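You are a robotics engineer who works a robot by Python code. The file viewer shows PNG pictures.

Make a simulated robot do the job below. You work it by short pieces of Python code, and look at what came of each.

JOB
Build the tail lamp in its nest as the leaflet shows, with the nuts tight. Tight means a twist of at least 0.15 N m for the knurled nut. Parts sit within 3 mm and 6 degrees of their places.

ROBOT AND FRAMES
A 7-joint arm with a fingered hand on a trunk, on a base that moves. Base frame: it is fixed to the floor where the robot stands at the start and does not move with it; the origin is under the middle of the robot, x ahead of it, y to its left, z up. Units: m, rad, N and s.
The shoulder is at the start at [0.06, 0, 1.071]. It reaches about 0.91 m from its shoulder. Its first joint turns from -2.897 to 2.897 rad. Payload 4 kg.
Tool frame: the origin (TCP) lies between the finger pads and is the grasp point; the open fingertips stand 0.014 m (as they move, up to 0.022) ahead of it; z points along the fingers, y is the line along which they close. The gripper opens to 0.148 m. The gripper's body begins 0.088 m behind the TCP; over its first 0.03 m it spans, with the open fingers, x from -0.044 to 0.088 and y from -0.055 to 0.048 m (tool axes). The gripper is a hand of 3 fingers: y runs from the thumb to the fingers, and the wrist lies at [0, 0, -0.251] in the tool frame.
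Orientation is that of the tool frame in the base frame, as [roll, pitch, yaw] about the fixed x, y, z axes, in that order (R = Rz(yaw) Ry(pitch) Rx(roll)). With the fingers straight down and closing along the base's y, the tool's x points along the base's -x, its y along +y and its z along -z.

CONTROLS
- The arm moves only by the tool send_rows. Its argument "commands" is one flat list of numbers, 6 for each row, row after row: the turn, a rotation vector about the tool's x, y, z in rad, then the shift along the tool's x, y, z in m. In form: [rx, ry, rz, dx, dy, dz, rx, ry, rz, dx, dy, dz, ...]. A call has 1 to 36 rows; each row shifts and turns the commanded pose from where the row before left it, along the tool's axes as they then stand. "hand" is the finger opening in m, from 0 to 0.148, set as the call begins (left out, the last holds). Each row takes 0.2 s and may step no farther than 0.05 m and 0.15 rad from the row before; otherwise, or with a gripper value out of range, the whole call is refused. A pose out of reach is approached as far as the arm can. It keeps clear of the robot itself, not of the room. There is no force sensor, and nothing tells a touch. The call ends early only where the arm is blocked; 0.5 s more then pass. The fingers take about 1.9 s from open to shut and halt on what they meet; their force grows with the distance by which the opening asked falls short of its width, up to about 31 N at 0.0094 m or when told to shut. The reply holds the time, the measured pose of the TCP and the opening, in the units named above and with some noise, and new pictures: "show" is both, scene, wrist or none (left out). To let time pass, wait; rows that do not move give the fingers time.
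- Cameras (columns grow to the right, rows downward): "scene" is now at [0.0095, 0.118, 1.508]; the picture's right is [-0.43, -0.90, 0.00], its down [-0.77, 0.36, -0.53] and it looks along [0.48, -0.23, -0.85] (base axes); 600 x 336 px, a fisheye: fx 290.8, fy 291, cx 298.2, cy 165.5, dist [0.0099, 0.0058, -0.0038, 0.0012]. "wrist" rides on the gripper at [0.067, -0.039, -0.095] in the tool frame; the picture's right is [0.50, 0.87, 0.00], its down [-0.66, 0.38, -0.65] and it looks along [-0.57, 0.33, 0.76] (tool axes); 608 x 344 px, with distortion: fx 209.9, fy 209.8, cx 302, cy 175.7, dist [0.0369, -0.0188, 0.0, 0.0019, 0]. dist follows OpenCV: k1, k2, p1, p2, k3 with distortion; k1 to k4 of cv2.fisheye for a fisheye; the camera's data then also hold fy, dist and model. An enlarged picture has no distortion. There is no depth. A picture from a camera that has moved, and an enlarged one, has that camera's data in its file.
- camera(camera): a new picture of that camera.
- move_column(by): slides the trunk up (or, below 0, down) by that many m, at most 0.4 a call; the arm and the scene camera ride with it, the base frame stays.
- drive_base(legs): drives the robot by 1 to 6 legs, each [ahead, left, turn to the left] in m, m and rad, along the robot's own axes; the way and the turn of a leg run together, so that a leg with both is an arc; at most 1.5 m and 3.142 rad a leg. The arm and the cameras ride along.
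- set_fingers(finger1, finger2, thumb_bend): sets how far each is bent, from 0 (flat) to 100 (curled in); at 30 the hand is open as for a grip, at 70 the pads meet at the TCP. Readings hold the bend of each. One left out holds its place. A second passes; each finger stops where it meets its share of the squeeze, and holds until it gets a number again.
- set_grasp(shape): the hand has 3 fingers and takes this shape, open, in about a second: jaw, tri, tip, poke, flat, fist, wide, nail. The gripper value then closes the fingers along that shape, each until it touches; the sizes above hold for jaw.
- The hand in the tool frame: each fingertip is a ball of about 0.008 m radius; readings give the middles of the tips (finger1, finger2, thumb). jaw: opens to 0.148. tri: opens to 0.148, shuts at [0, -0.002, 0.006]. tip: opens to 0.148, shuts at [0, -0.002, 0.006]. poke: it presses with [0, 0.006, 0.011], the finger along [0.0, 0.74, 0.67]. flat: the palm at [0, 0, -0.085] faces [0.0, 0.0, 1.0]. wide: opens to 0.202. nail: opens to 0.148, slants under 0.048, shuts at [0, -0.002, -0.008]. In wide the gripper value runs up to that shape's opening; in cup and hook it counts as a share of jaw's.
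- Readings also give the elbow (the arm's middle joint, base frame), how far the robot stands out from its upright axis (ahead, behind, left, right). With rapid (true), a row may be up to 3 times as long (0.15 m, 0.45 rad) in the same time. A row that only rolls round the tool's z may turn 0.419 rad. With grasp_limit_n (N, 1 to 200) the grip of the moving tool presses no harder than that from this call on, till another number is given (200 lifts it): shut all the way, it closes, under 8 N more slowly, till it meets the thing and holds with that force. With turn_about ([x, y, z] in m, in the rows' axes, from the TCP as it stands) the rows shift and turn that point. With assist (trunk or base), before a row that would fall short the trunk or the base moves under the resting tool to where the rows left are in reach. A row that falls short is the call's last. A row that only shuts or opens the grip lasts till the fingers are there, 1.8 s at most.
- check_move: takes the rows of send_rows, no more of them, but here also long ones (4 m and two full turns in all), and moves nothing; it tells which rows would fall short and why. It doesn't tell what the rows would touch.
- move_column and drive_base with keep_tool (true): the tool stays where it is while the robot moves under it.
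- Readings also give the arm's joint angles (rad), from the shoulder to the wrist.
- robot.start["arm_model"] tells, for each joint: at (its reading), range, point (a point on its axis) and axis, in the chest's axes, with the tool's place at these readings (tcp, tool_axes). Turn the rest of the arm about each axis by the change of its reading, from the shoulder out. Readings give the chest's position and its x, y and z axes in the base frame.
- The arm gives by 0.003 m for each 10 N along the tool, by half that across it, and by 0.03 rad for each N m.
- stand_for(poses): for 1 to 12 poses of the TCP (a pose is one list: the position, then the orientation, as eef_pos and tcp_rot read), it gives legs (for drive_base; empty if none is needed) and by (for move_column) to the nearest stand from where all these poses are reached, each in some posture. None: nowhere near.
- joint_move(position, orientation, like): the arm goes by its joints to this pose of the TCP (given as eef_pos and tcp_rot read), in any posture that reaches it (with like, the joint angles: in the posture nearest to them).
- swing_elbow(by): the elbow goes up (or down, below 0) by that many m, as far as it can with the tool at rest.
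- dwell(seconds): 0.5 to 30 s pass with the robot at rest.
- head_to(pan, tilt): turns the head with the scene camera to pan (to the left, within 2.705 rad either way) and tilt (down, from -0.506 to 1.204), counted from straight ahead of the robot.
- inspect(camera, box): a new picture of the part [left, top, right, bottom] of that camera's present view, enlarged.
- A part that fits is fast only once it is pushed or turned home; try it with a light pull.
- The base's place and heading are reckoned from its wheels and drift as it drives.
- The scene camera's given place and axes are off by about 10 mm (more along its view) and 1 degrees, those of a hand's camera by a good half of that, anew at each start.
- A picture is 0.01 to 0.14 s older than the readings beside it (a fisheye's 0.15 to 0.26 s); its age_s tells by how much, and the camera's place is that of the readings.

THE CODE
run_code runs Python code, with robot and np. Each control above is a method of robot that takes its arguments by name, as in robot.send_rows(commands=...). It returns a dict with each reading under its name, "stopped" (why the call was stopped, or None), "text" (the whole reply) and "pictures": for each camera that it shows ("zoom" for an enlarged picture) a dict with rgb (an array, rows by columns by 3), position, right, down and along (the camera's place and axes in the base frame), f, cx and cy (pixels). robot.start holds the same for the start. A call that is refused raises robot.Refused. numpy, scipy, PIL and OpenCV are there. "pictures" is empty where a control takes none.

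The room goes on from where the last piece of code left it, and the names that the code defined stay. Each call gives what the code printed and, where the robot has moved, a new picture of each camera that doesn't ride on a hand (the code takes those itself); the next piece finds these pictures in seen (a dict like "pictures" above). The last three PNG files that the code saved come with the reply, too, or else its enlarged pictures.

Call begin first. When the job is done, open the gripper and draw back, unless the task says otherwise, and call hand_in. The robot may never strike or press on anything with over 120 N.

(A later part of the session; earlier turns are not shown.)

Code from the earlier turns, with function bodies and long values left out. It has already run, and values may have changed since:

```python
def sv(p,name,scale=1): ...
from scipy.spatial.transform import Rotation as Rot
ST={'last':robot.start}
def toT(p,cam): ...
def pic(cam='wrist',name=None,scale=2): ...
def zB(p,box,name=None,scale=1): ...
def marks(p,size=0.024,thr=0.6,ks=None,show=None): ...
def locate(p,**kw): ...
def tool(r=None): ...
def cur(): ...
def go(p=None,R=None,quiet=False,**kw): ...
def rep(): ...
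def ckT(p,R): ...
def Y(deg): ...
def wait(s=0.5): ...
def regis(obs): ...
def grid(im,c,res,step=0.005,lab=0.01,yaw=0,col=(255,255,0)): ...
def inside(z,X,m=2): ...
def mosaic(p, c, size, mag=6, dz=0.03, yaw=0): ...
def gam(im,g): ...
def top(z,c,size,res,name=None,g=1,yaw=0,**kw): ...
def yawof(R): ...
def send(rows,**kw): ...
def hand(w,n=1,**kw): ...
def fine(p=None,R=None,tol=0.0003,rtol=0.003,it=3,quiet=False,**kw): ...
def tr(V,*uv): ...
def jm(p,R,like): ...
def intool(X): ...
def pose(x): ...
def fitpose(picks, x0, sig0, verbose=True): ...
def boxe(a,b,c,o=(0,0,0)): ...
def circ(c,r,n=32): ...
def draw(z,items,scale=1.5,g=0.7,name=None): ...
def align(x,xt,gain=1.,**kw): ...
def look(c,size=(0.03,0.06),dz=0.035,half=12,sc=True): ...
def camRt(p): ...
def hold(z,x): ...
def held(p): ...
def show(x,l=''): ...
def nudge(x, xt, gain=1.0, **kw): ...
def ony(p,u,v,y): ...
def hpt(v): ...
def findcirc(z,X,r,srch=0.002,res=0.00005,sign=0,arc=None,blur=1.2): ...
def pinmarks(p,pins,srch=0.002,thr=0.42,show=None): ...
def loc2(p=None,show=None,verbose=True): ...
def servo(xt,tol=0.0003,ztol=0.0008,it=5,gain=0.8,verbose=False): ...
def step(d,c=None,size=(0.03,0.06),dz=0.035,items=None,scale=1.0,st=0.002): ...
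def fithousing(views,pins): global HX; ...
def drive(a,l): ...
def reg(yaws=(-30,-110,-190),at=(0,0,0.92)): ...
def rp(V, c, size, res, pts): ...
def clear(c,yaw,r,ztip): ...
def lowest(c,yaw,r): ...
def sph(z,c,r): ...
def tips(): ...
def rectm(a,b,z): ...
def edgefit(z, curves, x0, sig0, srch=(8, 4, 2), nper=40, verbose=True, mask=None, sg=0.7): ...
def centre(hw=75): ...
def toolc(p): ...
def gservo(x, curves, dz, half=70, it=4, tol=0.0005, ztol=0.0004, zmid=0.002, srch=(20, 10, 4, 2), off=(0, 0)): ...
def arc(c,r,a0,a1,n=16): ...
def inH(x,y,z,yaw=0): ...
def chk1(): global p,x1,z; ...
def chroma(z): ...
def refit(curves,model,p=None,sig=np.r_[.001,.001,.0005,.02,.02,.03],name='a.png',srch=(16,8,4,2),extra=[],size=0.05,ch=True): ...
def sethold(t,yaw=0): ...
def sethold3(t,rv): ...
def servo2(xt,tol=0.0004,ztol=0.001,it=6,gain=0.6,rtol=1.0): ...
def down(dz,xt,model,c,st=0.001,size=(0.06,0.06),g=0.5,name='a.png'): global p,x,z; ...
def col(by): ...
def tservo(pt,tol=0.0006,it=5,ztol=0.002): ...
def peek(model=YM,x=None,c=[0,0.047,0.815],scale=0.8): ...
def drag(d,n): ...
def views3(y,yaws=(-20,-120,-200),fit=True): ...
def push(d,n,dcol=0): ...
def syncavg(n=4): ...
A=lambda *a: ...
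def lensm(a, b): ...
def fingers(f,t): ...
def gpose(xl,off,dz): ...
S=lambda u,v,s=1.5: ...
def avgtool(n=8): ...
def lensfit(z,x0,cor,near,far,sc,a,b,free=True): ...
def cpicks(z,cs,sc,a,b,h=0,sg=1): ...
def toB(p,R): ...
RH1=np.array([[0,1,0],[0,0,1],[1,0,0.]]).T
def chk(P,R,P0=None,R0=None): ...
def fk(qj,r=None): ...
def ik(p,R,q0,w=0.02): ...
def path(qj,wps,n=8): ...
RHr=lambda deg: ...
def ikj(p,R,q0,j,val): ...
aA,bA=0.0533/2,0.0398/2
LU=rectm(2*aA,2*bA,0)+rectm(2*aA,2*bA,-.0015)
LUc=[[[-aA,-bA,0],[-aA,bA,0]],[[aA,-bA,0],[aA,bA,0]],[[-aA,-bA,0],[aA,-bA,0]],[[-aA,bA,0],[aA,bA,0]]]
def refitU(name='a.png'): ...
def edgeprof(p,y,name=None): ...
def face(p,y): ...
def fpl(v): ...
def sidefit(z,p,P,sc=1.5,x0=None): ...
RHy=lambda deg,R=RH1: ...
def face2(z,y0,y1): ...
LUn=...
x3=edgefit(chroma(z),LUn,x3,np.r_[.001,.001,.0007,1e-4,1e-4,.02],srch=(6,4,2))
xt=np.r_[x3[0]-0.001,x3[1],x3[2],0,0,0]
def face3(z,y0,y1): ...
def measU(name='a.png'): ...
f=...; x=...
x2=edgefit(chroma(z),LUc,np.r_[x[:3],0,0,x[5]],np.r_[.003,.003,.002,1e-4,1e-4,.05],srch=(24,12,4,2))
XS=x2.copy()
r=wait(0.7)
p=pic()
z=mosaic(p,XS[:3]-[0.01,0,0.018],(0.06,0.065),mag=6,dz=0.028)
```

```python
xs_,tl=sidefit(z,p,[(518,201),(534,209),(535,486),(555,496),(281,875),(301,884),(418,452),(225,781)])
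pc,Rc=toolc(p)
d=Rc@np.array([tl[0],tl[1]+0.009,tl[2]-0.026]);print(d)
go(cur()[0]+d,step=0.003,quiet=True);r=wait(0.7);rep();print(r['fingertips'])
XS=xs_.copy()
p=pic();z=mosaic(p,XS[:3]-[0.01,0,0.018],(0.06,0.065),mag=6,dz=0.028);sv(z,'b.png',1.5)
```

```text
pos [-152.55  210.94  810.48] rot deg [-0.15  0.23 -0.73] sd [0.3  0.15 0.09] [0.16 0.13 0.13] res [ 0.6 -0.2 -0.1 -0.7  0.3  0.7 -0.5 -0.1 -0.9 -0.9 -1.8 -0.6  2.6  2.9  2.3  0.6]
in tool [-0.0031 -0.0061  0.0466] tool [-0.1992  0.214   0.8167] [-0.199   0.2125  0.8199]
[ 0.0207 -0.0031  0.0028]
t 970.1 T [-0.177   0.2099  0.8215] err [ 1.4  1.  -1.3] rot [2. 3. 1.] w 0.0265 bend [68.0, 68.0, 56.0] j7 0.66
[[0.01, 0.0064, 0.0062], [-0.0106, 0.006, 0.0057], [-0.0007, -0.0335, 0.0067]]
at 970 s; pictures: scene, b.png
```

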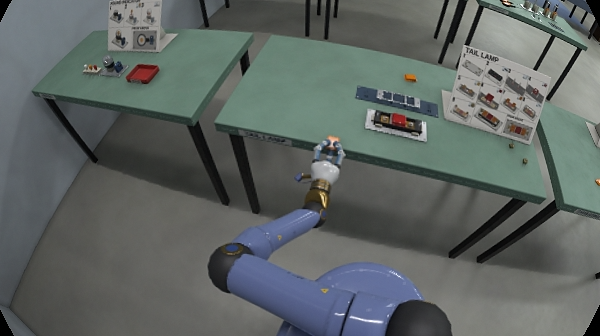

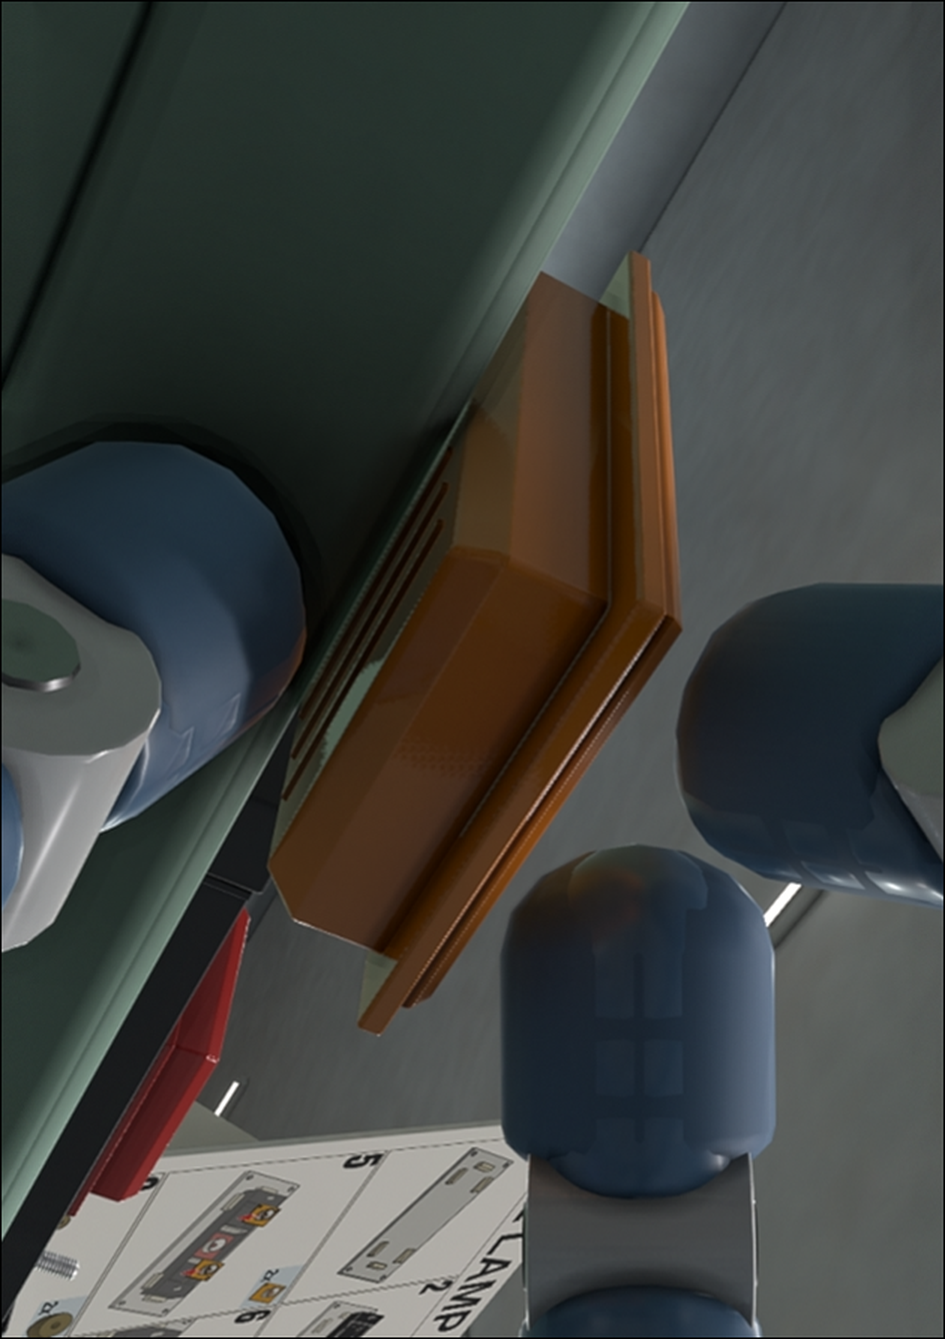

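```python
xs_,tl=sidefit(z,p,[(633,250),(650,259),(641,597),(666,610),(357,1024),(380,1035),(510,561),(293,921)])
pc,Rc=toolc(p)
d=Rc@np.array([tl[0]*0.7,(tl[1]+0.0085)*0.7,(tl[2]-0.0224)*0.9]);print(d)
go(cur()[0]+d,step=0.001,quiet=True);r=wait(0.7);rep();print(r['fingertips'])
XS=xs_.copy()
p=pic();z=mosaic(p,XS[:3]-[0.01,0,0.018],(0.06,0.065),mag=6,dz=0.028);sv(z,'b.png',1.5)
```

```text
pos [-153.39  210.34  811.46] rot deg [-0.44 -0.15 -0.87] sd [0.22 0.13 0.08] [0.14 0.12 0.11] res [ 0.3 -0.2  0.6  0.2  0.4  1.4 -0.2 -0.1 -1.4 -1.2 -1.9 -0.9  1.9  1.8  2.5 -0.1]
in tool [-0.0005 -0.0092  0.0249] tool [-0.1783  0.2108  0.8208] [-0.177   0.2099  0.8215]
[ 0.0023 -0.0004 -0.0005]
t 971.8 T [-0.1744  0.2107  0.8228] err [1.7 2.2 0.5] rot [2. 3. 1.] w 0.0265 bend [68.0, 68.0, 56.0] j7 0.66
[[0.01, 0.0064, 0.0062], [-0.0106, 0.006, 0.0057], [-0.0007, -0.0335, 0.0067]]
at 972 s; pictures: scene, b.png
```

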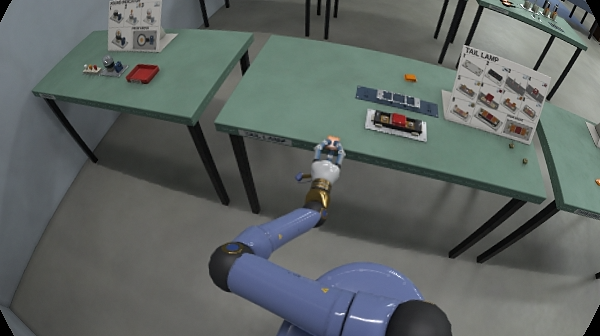

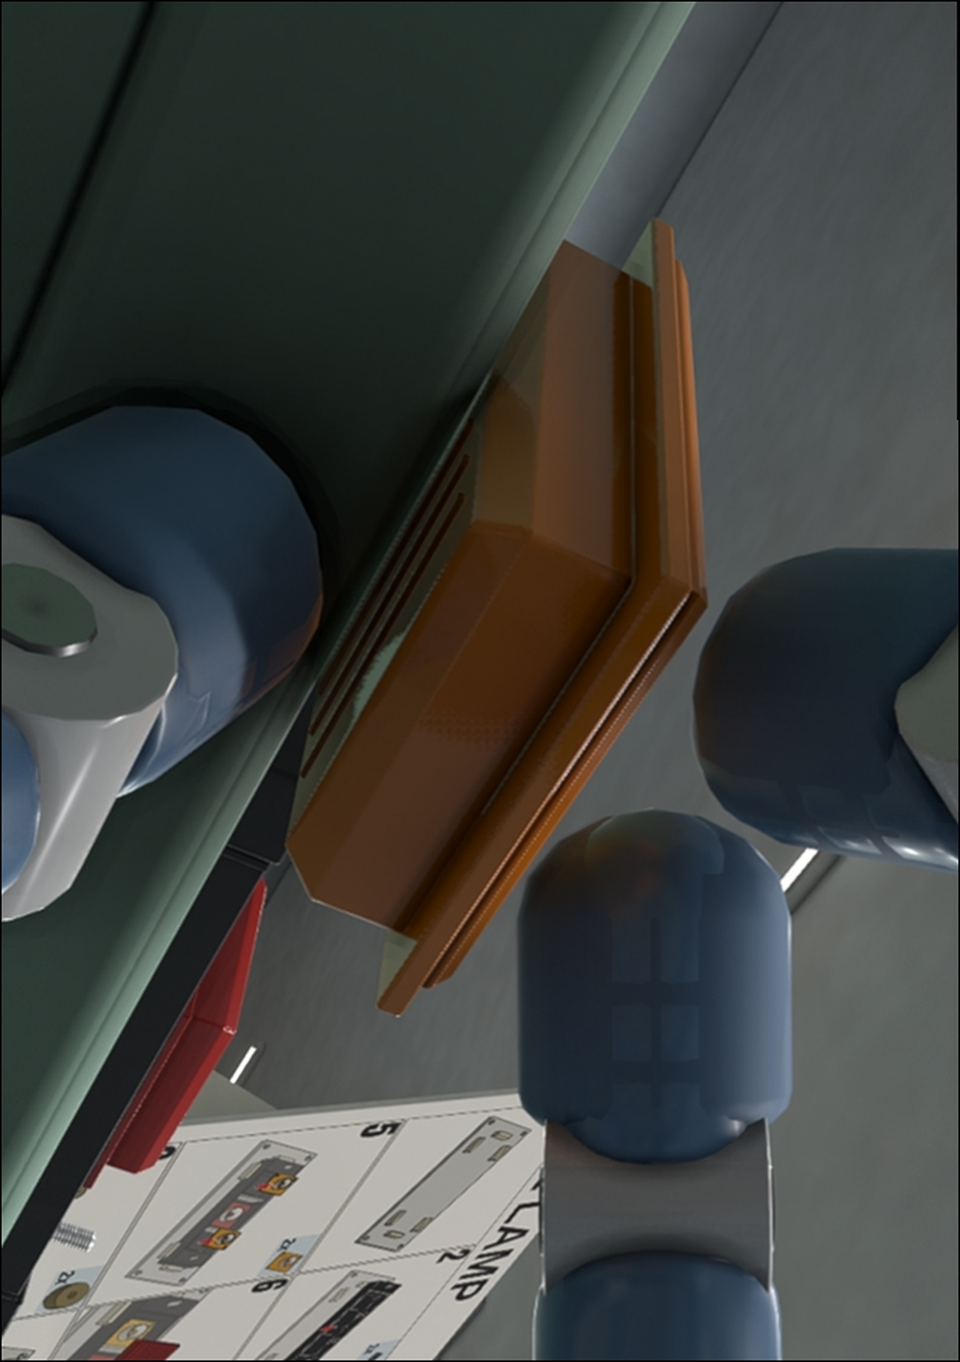

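```python
xs_,tl=sidefit(z,p,[(655,219),(672,228),(665,575),(691,588),(376,1006),(399,1017),(530,537),(312,900)])
assert tl[2]<0.0238
col(float(np.clip(tl[1]+0.007,-0.003,0)))
for tb in(58.2,59.3,60.5,61.6,62.6,63.5,64.3):
    r=robot.set_fingers(thumb_bend=tb);ST['last']=r;print(tb,r['bend'],r['fingertips'],r['gripper_width'])
    if r['fingertips'][2][2]>0.0084: print('wedging');break
r=wait(0.5);rep()
p=pic();z=mosaic(p,XS[:3]-[0.01,0,0.014],(0.06,0.065),mag=6,dz=0.028);sv(z,'b.png',1.5)
```

```text
pos [-152.63  211.75  812.36] rot deg [-0.46 -0.22 -0.81] sd [0.21 0.13 0.08] [0.14 0.12 0.11] res [ 0.2 -0.2  0.7  0.1  0.4  1.3 -0.2 -0.1 -1.7 -1.3 -1.8 -1.   2.5  2.1  2.2  0.4]
in tool [ 0.0001 -0.0092  0.0227] tool [-0.1753  0.2116  0.8216] [-0.1744  0.2107  0.8228]
58.2 [68.0, 68.0, 58.0] [[0.01, 0.0064, 0.0062], [-0.0106, 0.006, 0.0057], [0.0002, -0.0301, 0.0058]] 0.0227
59.3 [68.0, 68.0, 59.0] [[0.01, 0.0064, 0.0062], [-0.0106, 0.006, 0.0057], [0.0002, -0.0282, 0.0054]] 0.0207
60.5 [68.0, 68.0, 60.0] [[0.01, 0.0064, 0.0062], [-0.0106, 0.006, 0.0057], [0.0006, -0.0272, 0.0059]] 0.0194
61.6 [68.0, 68.0, 61.0] [[0.01, 0.0064, 0.0062], [-0.0106, 0.006, 0.0057], [-0.0001, -0.0248, 0.0058]] 0.0175
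62.6 [68.0, 68.0, 62.0] [[0.01, 0.0062, 0.0072], [-0.0106, 0.0059, 0.0066], [0.0005, -0.0222, 0.0058]] 0.0154
63.5 [67.0, 68.0, 63.0] [[0.0116, 0.0072, 0.0061], [-0.0099, 0.0068, 0.006], [0.0004, -0.0202, 0.0059]] 0.0148
64.3 [68.0, 68.0, 64.0] [[0.0111, 0.0052, 0.0078], [-0.0103, 0.0063, 0.0062], [-0.0005, -0.0213, 0.0067]] 0.0138
t 979.9 T [-0.1742  0.2097  0.8204] err [1.9 1.2 0.2] rot [2. 3. 1.] w 0.0138 bend [68.0, 68.0, 64.0] j7 0.656
at 980 s; pictures: scene, b.png
```

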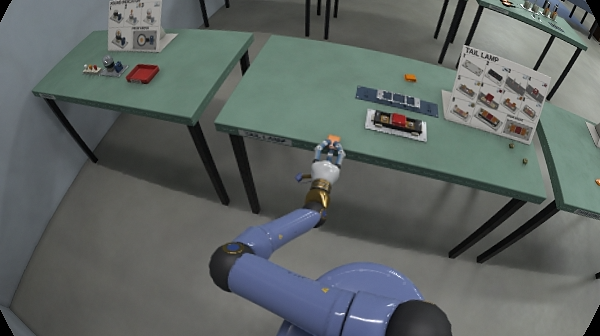

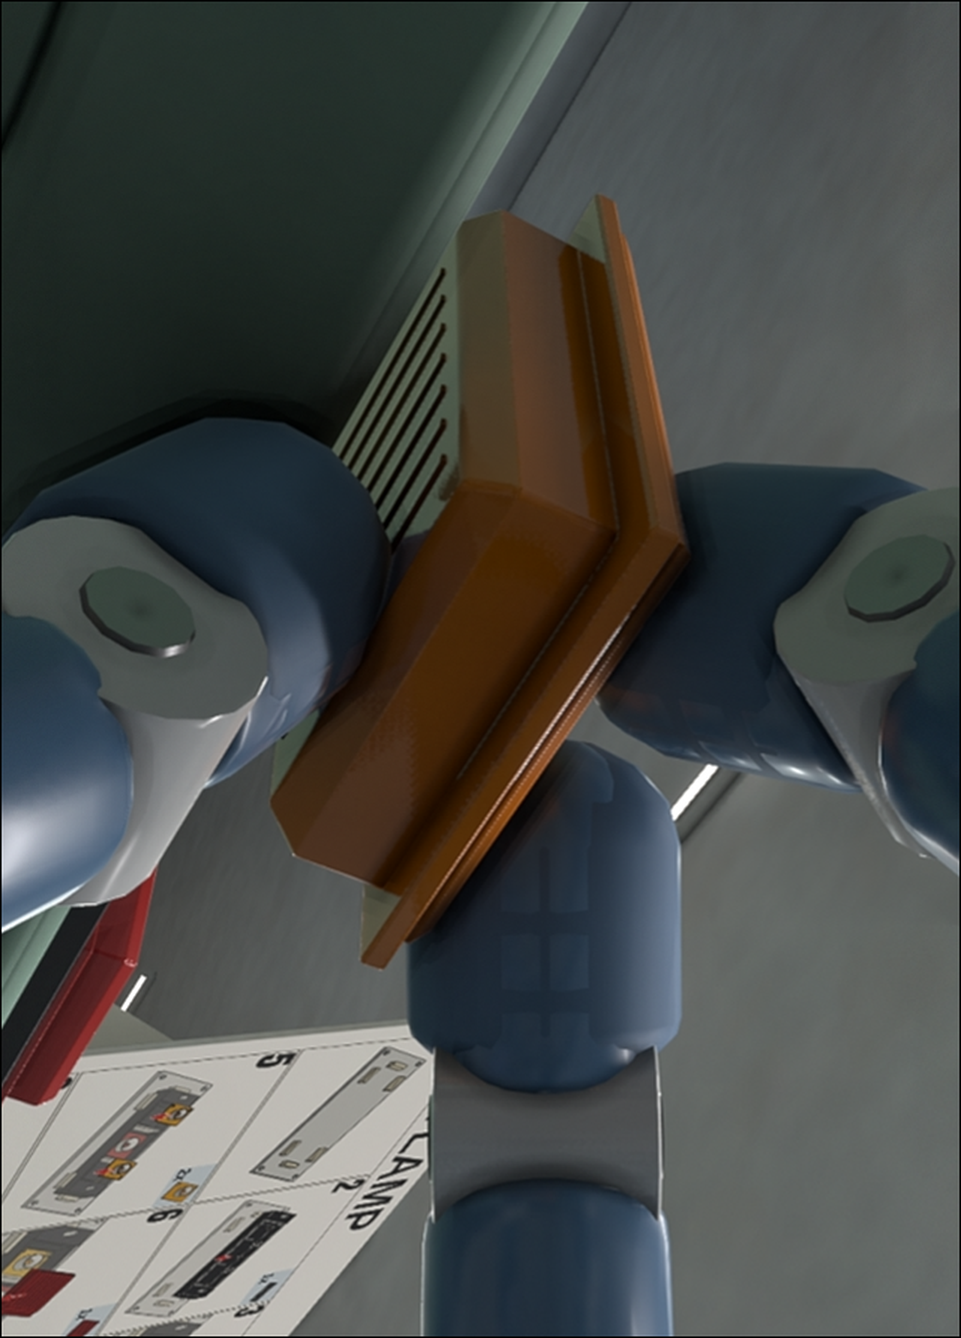

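```python
xs_,tl=sidefit(z,p,[(597,193),(614,202),(653,529),(679,542),(360,959),(383,969),(521,494),(294,855)])
R,t=pose(xs_);pc,Rc=toolc(p)
for nm,tp in zip(('f1','f2','th'),ST['last']['fingertips']): print(nm,(R.T@(pc+Rc@np.array(tp)-t)*1000).round(1),(pc+Rc@np.array(tp)).round(4))
hold(z,xs_)
col(0.014);print(ST['last']['fingertips'])
go(cur()[0]+[0.006,0,0],step=0.002,quiet=True)
r=wait(6.0);print(r['fingertips'],r['bend'],r['gripper_width'])
def showheld(name='a.png',sc=1.3):
    p=pic();x=held(p);z=mosaic(p,x[:3]-pose(x)[0]@[0.008,0,0.005]-[0,0,0.012],(0.06,0.07),mag=6,dz=0.024);draw(z,[(LU,x,(0,255,0))],scale=sc,name=name);return p,z,x
p,z,x=showheld()
```

```text
pos [-150.19  211.73  815.23] rot deg [-0.71  0.65 -2.93] sd [0.22 0.13 0.09] [0.15 0.12 0.11] res [ 0.5 -0.   1.2  0.2  0.4  1.1 -0.3 -0.3 -2.  -1.7 -2.2 -0.9  1.9  2.7  2.9  0.8]
in tool [-0.0008 -0.0025  0.0245] tool [-0.1747  0.2125  0.8178] [-0.1742  0.2097  0.8204]
f1 [-17.4  10.9   7.7] [-0.1669  0.2236  0.823 ]
f2 [-17.8 -10.6   8.5] [-0.1684  0.2022  0.8241]
th [-17.7  -0.4 -18.9] [-0.1681  0.212   0.7965]
[[0.0119, 0.0047, 0.0066], [-0.0103, 0.0063, 0.0062], [-0.0005, -0.0213, 0.0067]]
[[0.0119, 0.0047, 0.0066], [-0.0103, 0.0063, 0.0062], [-0.0005, -0.0213, 0.0067]] [68.0, 68.0, 64.0] 0.0138
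at 988 s; pictures: scene, a.png
```

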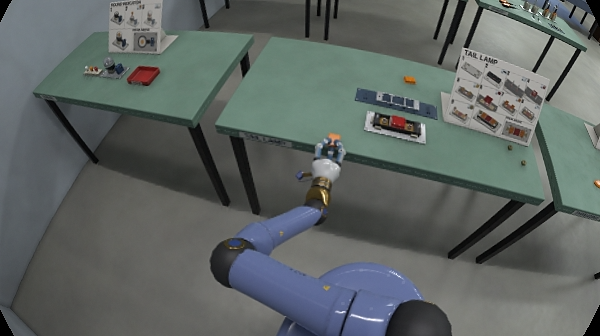

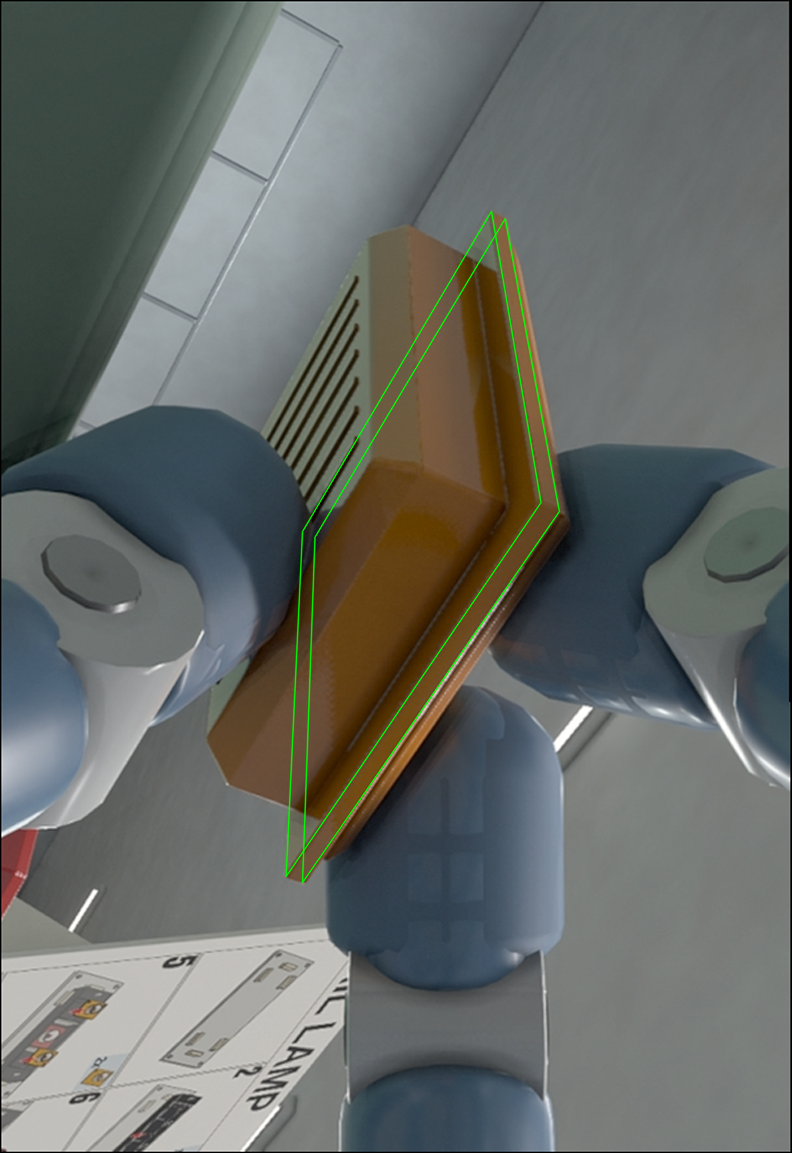

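```python
r=robot.set_fingers(thumb_bend=65.3);ST['last']=r;r=wait(1.5);print(r['fingertips'],r['bend'],r['gripper_width'])
p,z,x=showheld('b.png',1.0)
go([-0.168,0.209,0.86],step=0.004,quiet=True)
go([-0.150,0.209,0.865],step=0.004,quiet=True)
print(ckT([-0.150,0.209,0.865],RHr(-90)))
go(None,RHr(-45),rstep=0.08);print(ST['last']['fingertips'])
go(None,RHr(-90),rstep=0.08);r=wait(0.5);print(r['fingertips'],r['joint angles'])
p,z,x=showheld('a.png',1.0)
```

```text
[[0.0115, 0.0086, 0.0059], [-0.0104, 0.0077, 0.0063], [0.0014, -0.0189, 0.0063]] [67.0, 67.0, 65.0] 0.0131
every row is in reach
t 996.1 T [-0.149   0.2093  0.8645] err [ 1.   0.3 -0.5] rot [ 2. -1.  4.] w 0.0131 bend [67.0, 67.0, 65.0] j7 -0.051
[[0.0115, 0.0086, 0.0059], [-0.0104, 0.0077, 0.0063], [0.0014, -0.0189, 0.0063]]
t 998.5 T [-0.149   0.2092  0.8639] err [ 1.   0.2 -1.1] rot [-3.  2.  6.] w 0.0131 bend [67.0, 67.0, 65.0] j7 -0.829
[[0.0115, 0.0086, 0.0059], [-0.0104, 0.0077, 0.0063], [0.0014, -0.0189, 0.0063]] [-1.442, 1.829, -0.993, 1.773, 1.114, -0.682, -0.829]
at 999 s; pictures: scene, b.png, a.png
```

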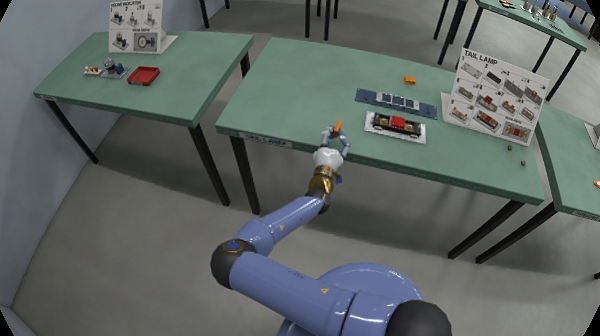

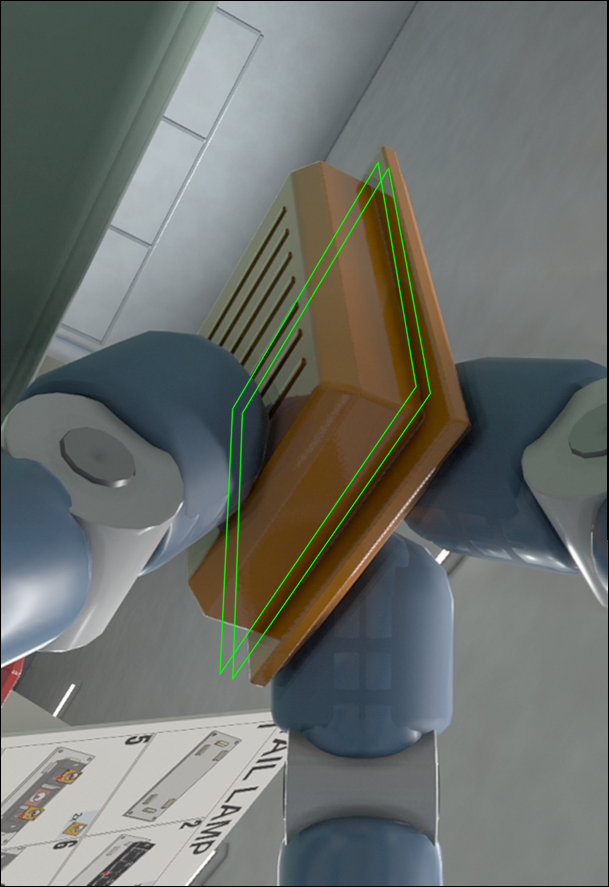

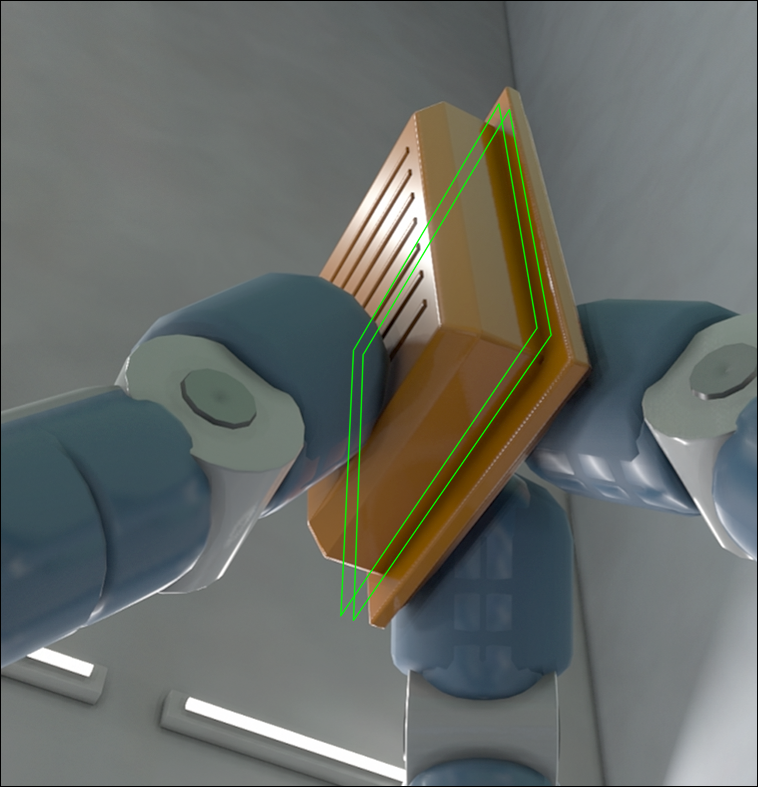

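```python
print(ckT([-0.150,0.209,0.865],RHr(-179)))
go(None,RHr(-135),rstep=0.08,quiet=True)
go(None,RHr(-180),rstep=0.08);r=wait(0.6);print(r['fingertips'],r['joint angles'])
p=pic('wrist','w.png');x=held(p);z=mosaic(p,x[:3]-[0.008,0,0.008],(0.06,0.07),mag=6,dz=0.024);sv(z,'a.png',1.5)
```

```text
every row is in reach
t 1003.5 T [-0.1472  0.21    0.864 ] err [ 2.8  1.  -1. ] rot [ 4.  1. -2.] w 0.0131 bend [67.0, 67.0, 65.0] j7 -2.412
[[0.0101, 0.0087, 0.0051], [-0.0104, 0.0077, 0.0063], [0.0014, -0.0189, 0.0063]] [-1.442, 1.826, -0.986, 1.768, 1.131, -0.682, -2.412]
at 1004 s; pictures: scene, w.png, a.png
```

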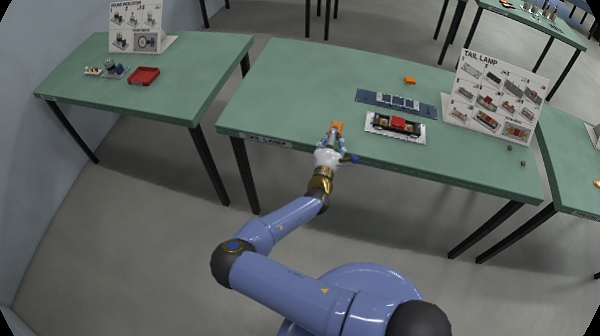

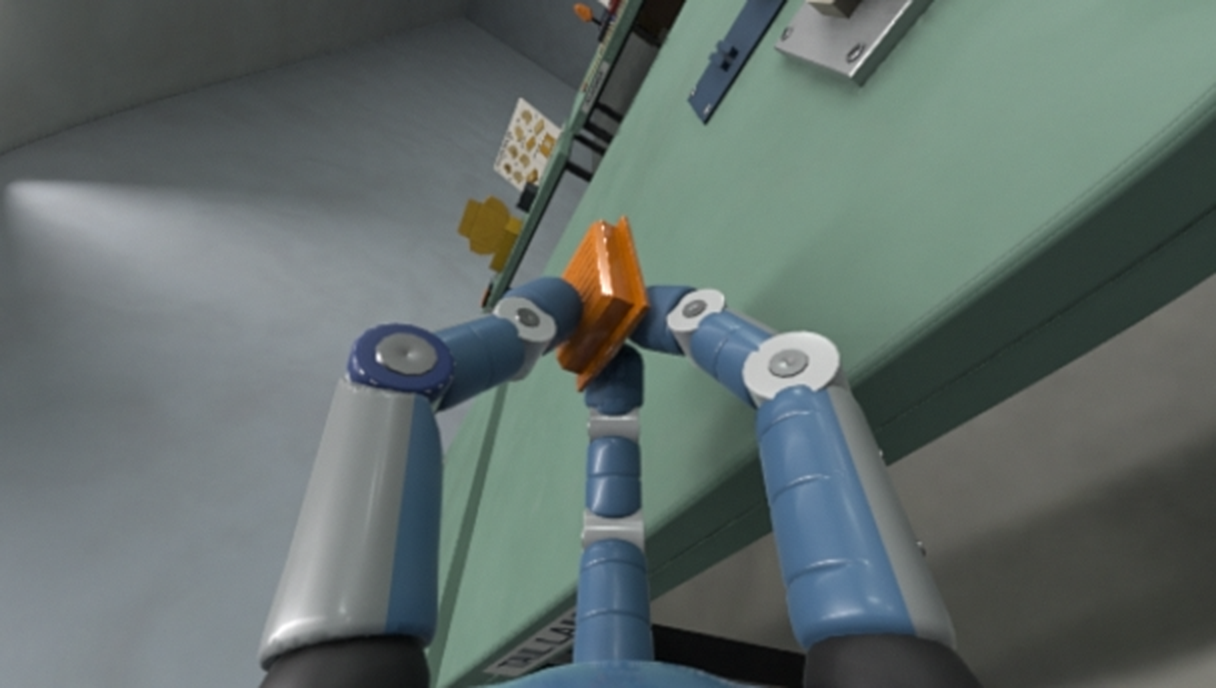

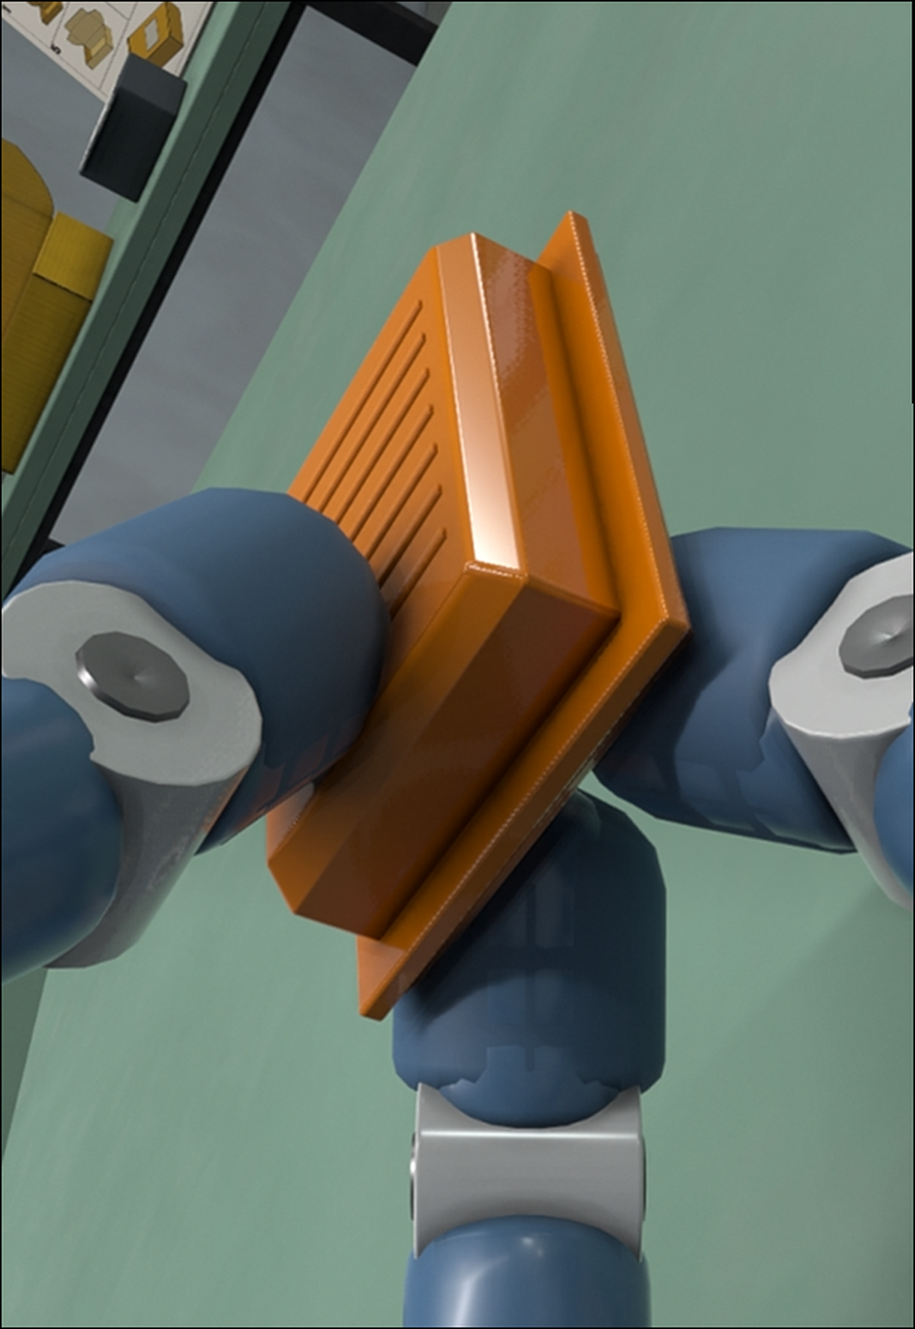

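```python
def sidefit2(z,p,P,x0,sc=1.5):
    pk=cpicks(z,[(1,1)+P[0],(-1,1)+P[2],(-1,-1)+P[4]],sc,aA,bA,-.0015)+cpicks(z,[(1,1)+P[1],(-1,1)+P[3],(-1,-1)+P[5]],sc,aA,bA,0)+cpicks(z,[(-1,1)+P[6],(-1,-1)+P[7]],sc,.0229,.0161,-.008,2)
    x=fitpose(pk,x0,np.r_[.01,.01,.01,.3,.3,.3]);R,t=pose(x)
    pc,Rc=toolc(p);print('in tool',Rc.T@(t-pc),'tilt',np.degrees(Rot.from_matrix(R@np.diag([1,-1,-1])).as_rotvec()).round(1))
    for nm,tp in zip(('f1','f2','th'),ST['last']['fingertips']): print(nm,(R.T@(pc+Rc@np.array(tp)-t)*1000).round(1),(pc+Rc@np.array(tp)).round(4))
    return x
xs_=sidefit2(z,p,[(571,210),(586,218),(668,619),(691,628),(360,1012),(382,1021),(526,578),(296,913)],x);hold(z,xs_)
print(face(p,0.13),face(p,0.10),p['position'])
xs,I,ze=edgeprof(p,0.13);draw(ze,[([[[-0.157,0.05,0.796],[-0.157,0.2,0.796]],[[-0.153,0.05,0.8],[-0.153,0.2,0.8]]],np.zeros(6),(255,255,0))],scale=1.5,name='a.png')
```

```text
pos [-124.69  208.38  865.35] rot deg [179.85  -0.91   8.05] sd [0.22 0.13 0.09] [0.15 0.18 0.21] res [-0.2 -0.3  0.  -0.8  0.5  1.2  0.4 -0.1 -1.6 -0.9 -1.9 -1.   3.6  2.8  2.1  1. ]
in tool [ 0.0005 -0.0008  0.0242] tilt [ 0.  -5.1 -0.6]
f1 [-19.8   9.7   7.7] [-0.1438  0.1989  0.8559]
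f2 [-18.7 -10.8   6.8] [-0.1426  0.2194  0.8569]
th [-16.2   1.1 -19.7] [-0.1426  0.2075  0.8835]
(np.float64(-0.1564415788796644), np.float64(-0.15970000000000167)) (np.float64(-0.1513584703215105), np.float64(-0.1548000000000022)) [-0.2469  0.1376  0.907 ]
at 1004 s; pictures: a.png
```

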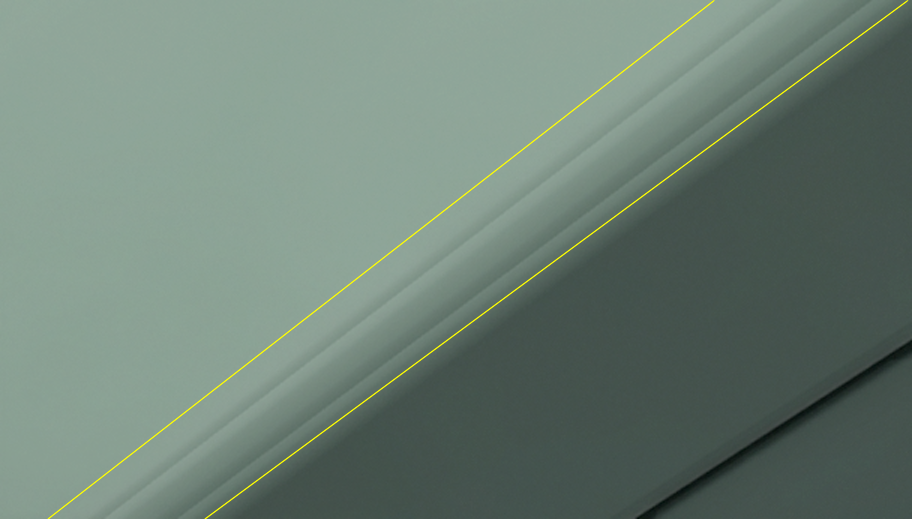

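```python
RP=Rot.from_euler('y',8,degrees=True).as_matrix()@RHr(-180)
go([-0.174,0.209,0.85],RP,step=0.005,rstep=0.03,quiet=True)
go([-0.1755,0.209,0.820],step=0.005);wait(0.7)
def edgeview(name='a.png'):
    p=pic();x=held(p);R,t=pose(x);pc,Rc=toolc(p)
    f=[face(p,y)[0] for y in(0.14,0.155)]
    print('lens',t.round(4),'tilt',np.degrees(Rot.from_matrix(R@np.diag([1,-1,-1])).as_rotvec()).round(1),'face',np.round(f,4),'tips',[(pc+Rc@np.array(tp)).round(4) for tp in ST['last']['fingertips']])
    z=mosaic(p,x[:3]-[0.012,0,0.018],(0.09,0.075),mag=5,dz=0.036)
    draw(z,[(LU,x,(0,255,0)),([[[f[0],0.05,0.796],[f[0],0.3,0.796]]],np.zeros(6),(255,255,0))],scale=1.3,name=name);return p,z,x,f
p,z,x,f=edgeview()
```

```text
t 1007.3 T [-0.1725  0.2096  0.8181] err [ 3.   0.6 -1.9] rot [-4. -0. -0.] w 0.0131 bend [67.0, 67.0, 65.0] j7 -2.34
lens [-0.1486  0.2083  0.8162] tilt [-0.6  2.8 -0.4] face [-0.1564 -0.1565] tips [array([-0.1689,  0.1987,  0.8096]), array([-0.1676,  0.2192,  0.8102]), array([-0.1639,  0.2076,  0.8367])]
at 1008 s; pictures: scene, a.png
```

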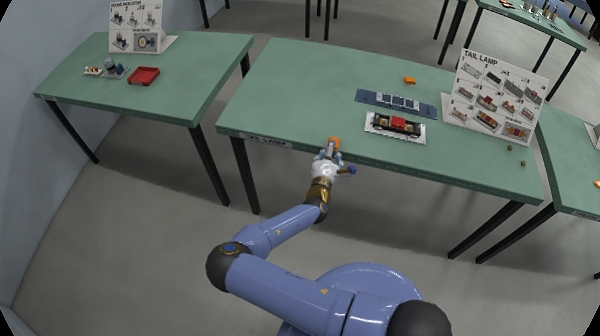

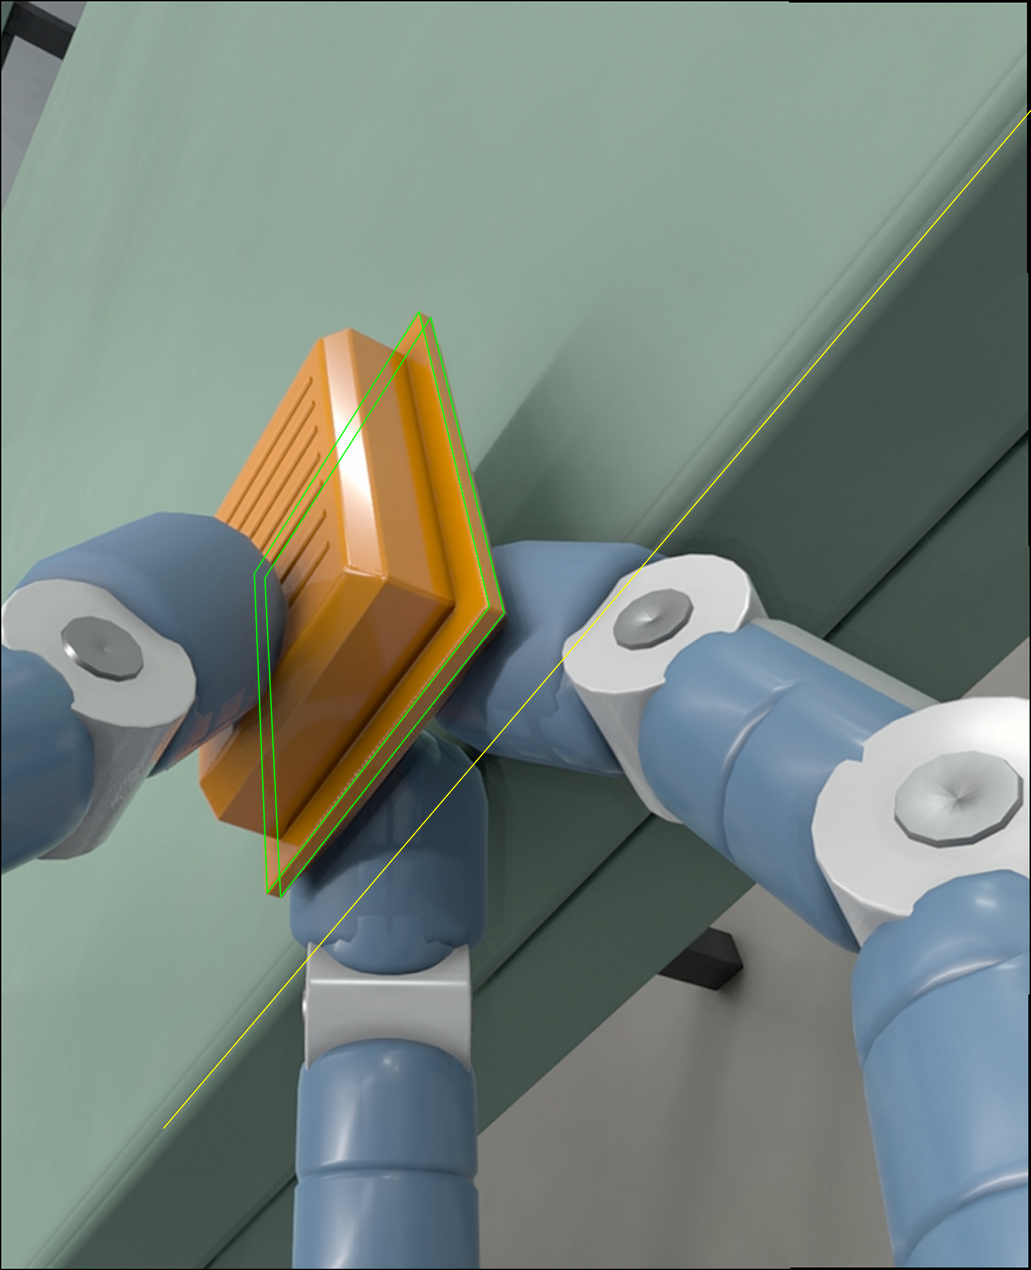

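```python
col(-0.0095);r=ST['last'];f0=r['fingertips'];print(f0)
p,z,x,f=edgeview()
for i in range(3):
    go(cur()[0]+[0.0008,0,0],quiet=True);r=wait(0.6);print(i,r['fingertips'])
    if r['fingertips']!=f0: break
p,z,x,f=edgeview()
```

```text
[[0.0108, 0.0063, 0.0075], [-0.0101, 0.0063, 0.0066], [0.0003, -0.0197, 0.0068]]
lens [-0.1495  0.2083  0.8073] tilt [-0.5  2.9 -0.4] face [-0.1559 -0.156 ] tips [array([-0.167 ,  0.198 ,  0.8027]), array([-0.1679,  0.2189,  0.8027]), array([-0.1641,  0.2086,  0.8284])]
0 [[0.0101, 0.0078, 0.0073], [-0.0097, 0.0081, 0.0071], [0.0, -0.0188, 0.006]]
lens [-0.1513  0.2074  0.8065] tilt [-0.5  2.9 -0.4] face [-0.1587 -0.1589] tips [array([-0.1693,  0.1978,  0.8004]), array([-0.1695,  0.2176,  0.8   ]), array([-0.1668,  0.2081,  0.8269])]
at 1011 s; pictures: scene, a.png
```

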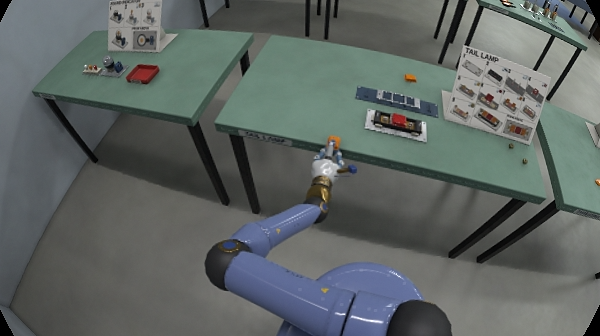

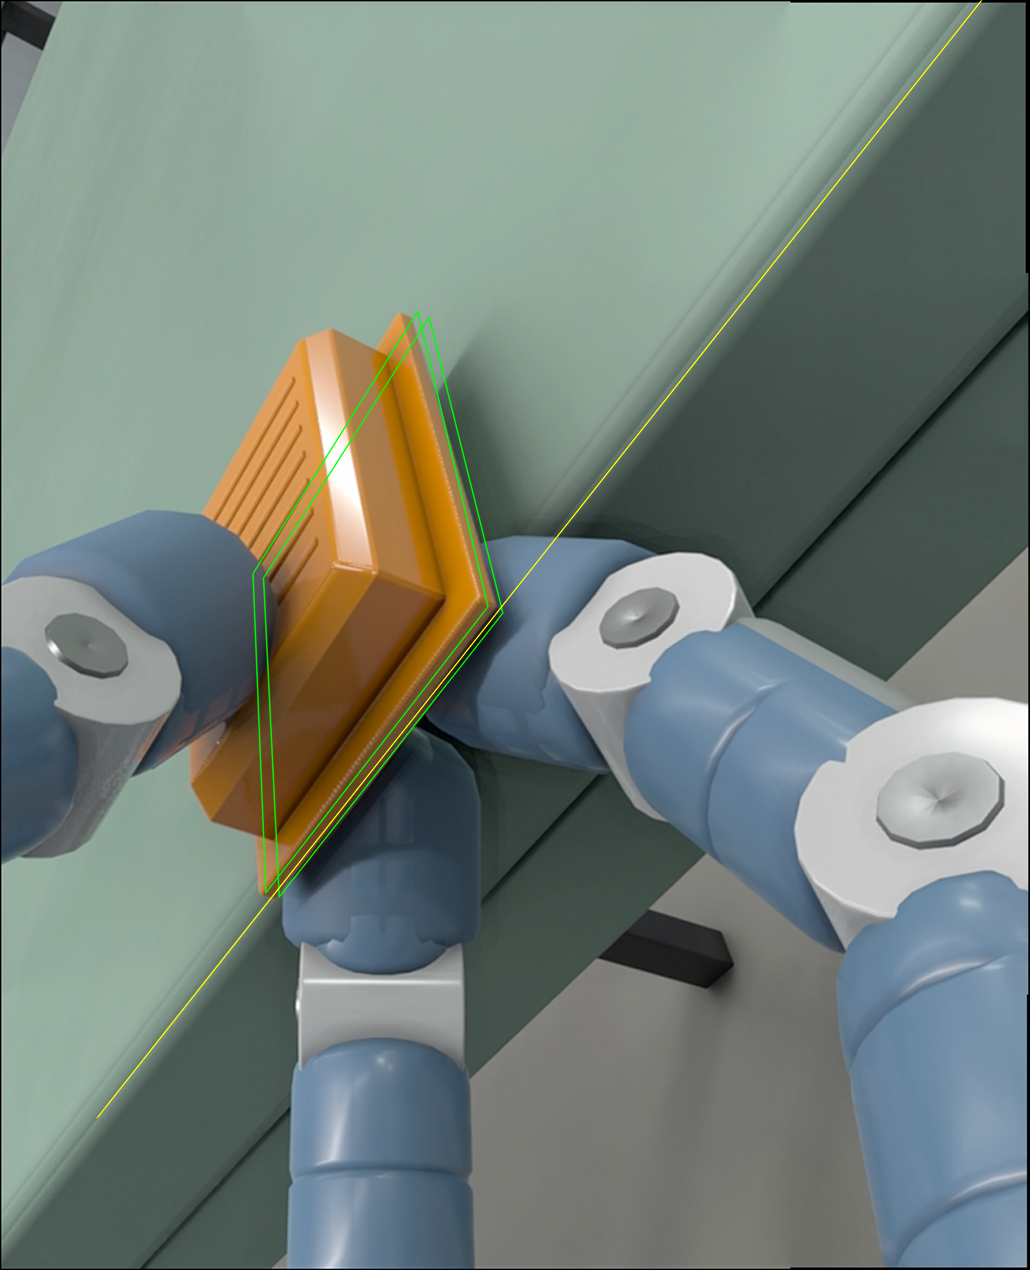

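```python
go(cur()[0]+[-0.0015,0,0],quiet=True);r=wait(0.6);print(r['fingertips'])
p,z,x,f=edgeview('b.png')
col(-0.0028);print(ST['last']['fingertips'])
p,z,x,f=edgeview('a.png')
```

```text
[[0.0101, 0.0078, 0.0073], [-0.0097, 0.0081, 0.0071], [-0.0009, -0.0182, 0.0053]]
lens [-0.1517  0.208   0.8079] tilt [-0.5  2.8 -0.5] face [-0.1556 -0.1557] tips [array([-0.1696,  0.1984,  0.8018]), array([-0.1698,  0.2182,  0.8014]), array([-0.168 ,  0.2095,  0.8278])]
[[0.0101, 0.0078, 0.0073], [-0.0097, 0.0081, 0.0071], [-0.0009, -0.0182, 0.0053]]
lens [-0.1501  0.2084  0.8046] tilt [-0.6  2.8 -0.5] face [-0.1553 -0.1554] tips [array([-0.168 ,  0.1988,  0.7985]), array([-0.1682,  0.2186,  0.7981]), array([-0.1664,  0.21  ,  0.8245])]
at 1013 s; pictures: scene, b.png, a.png
```

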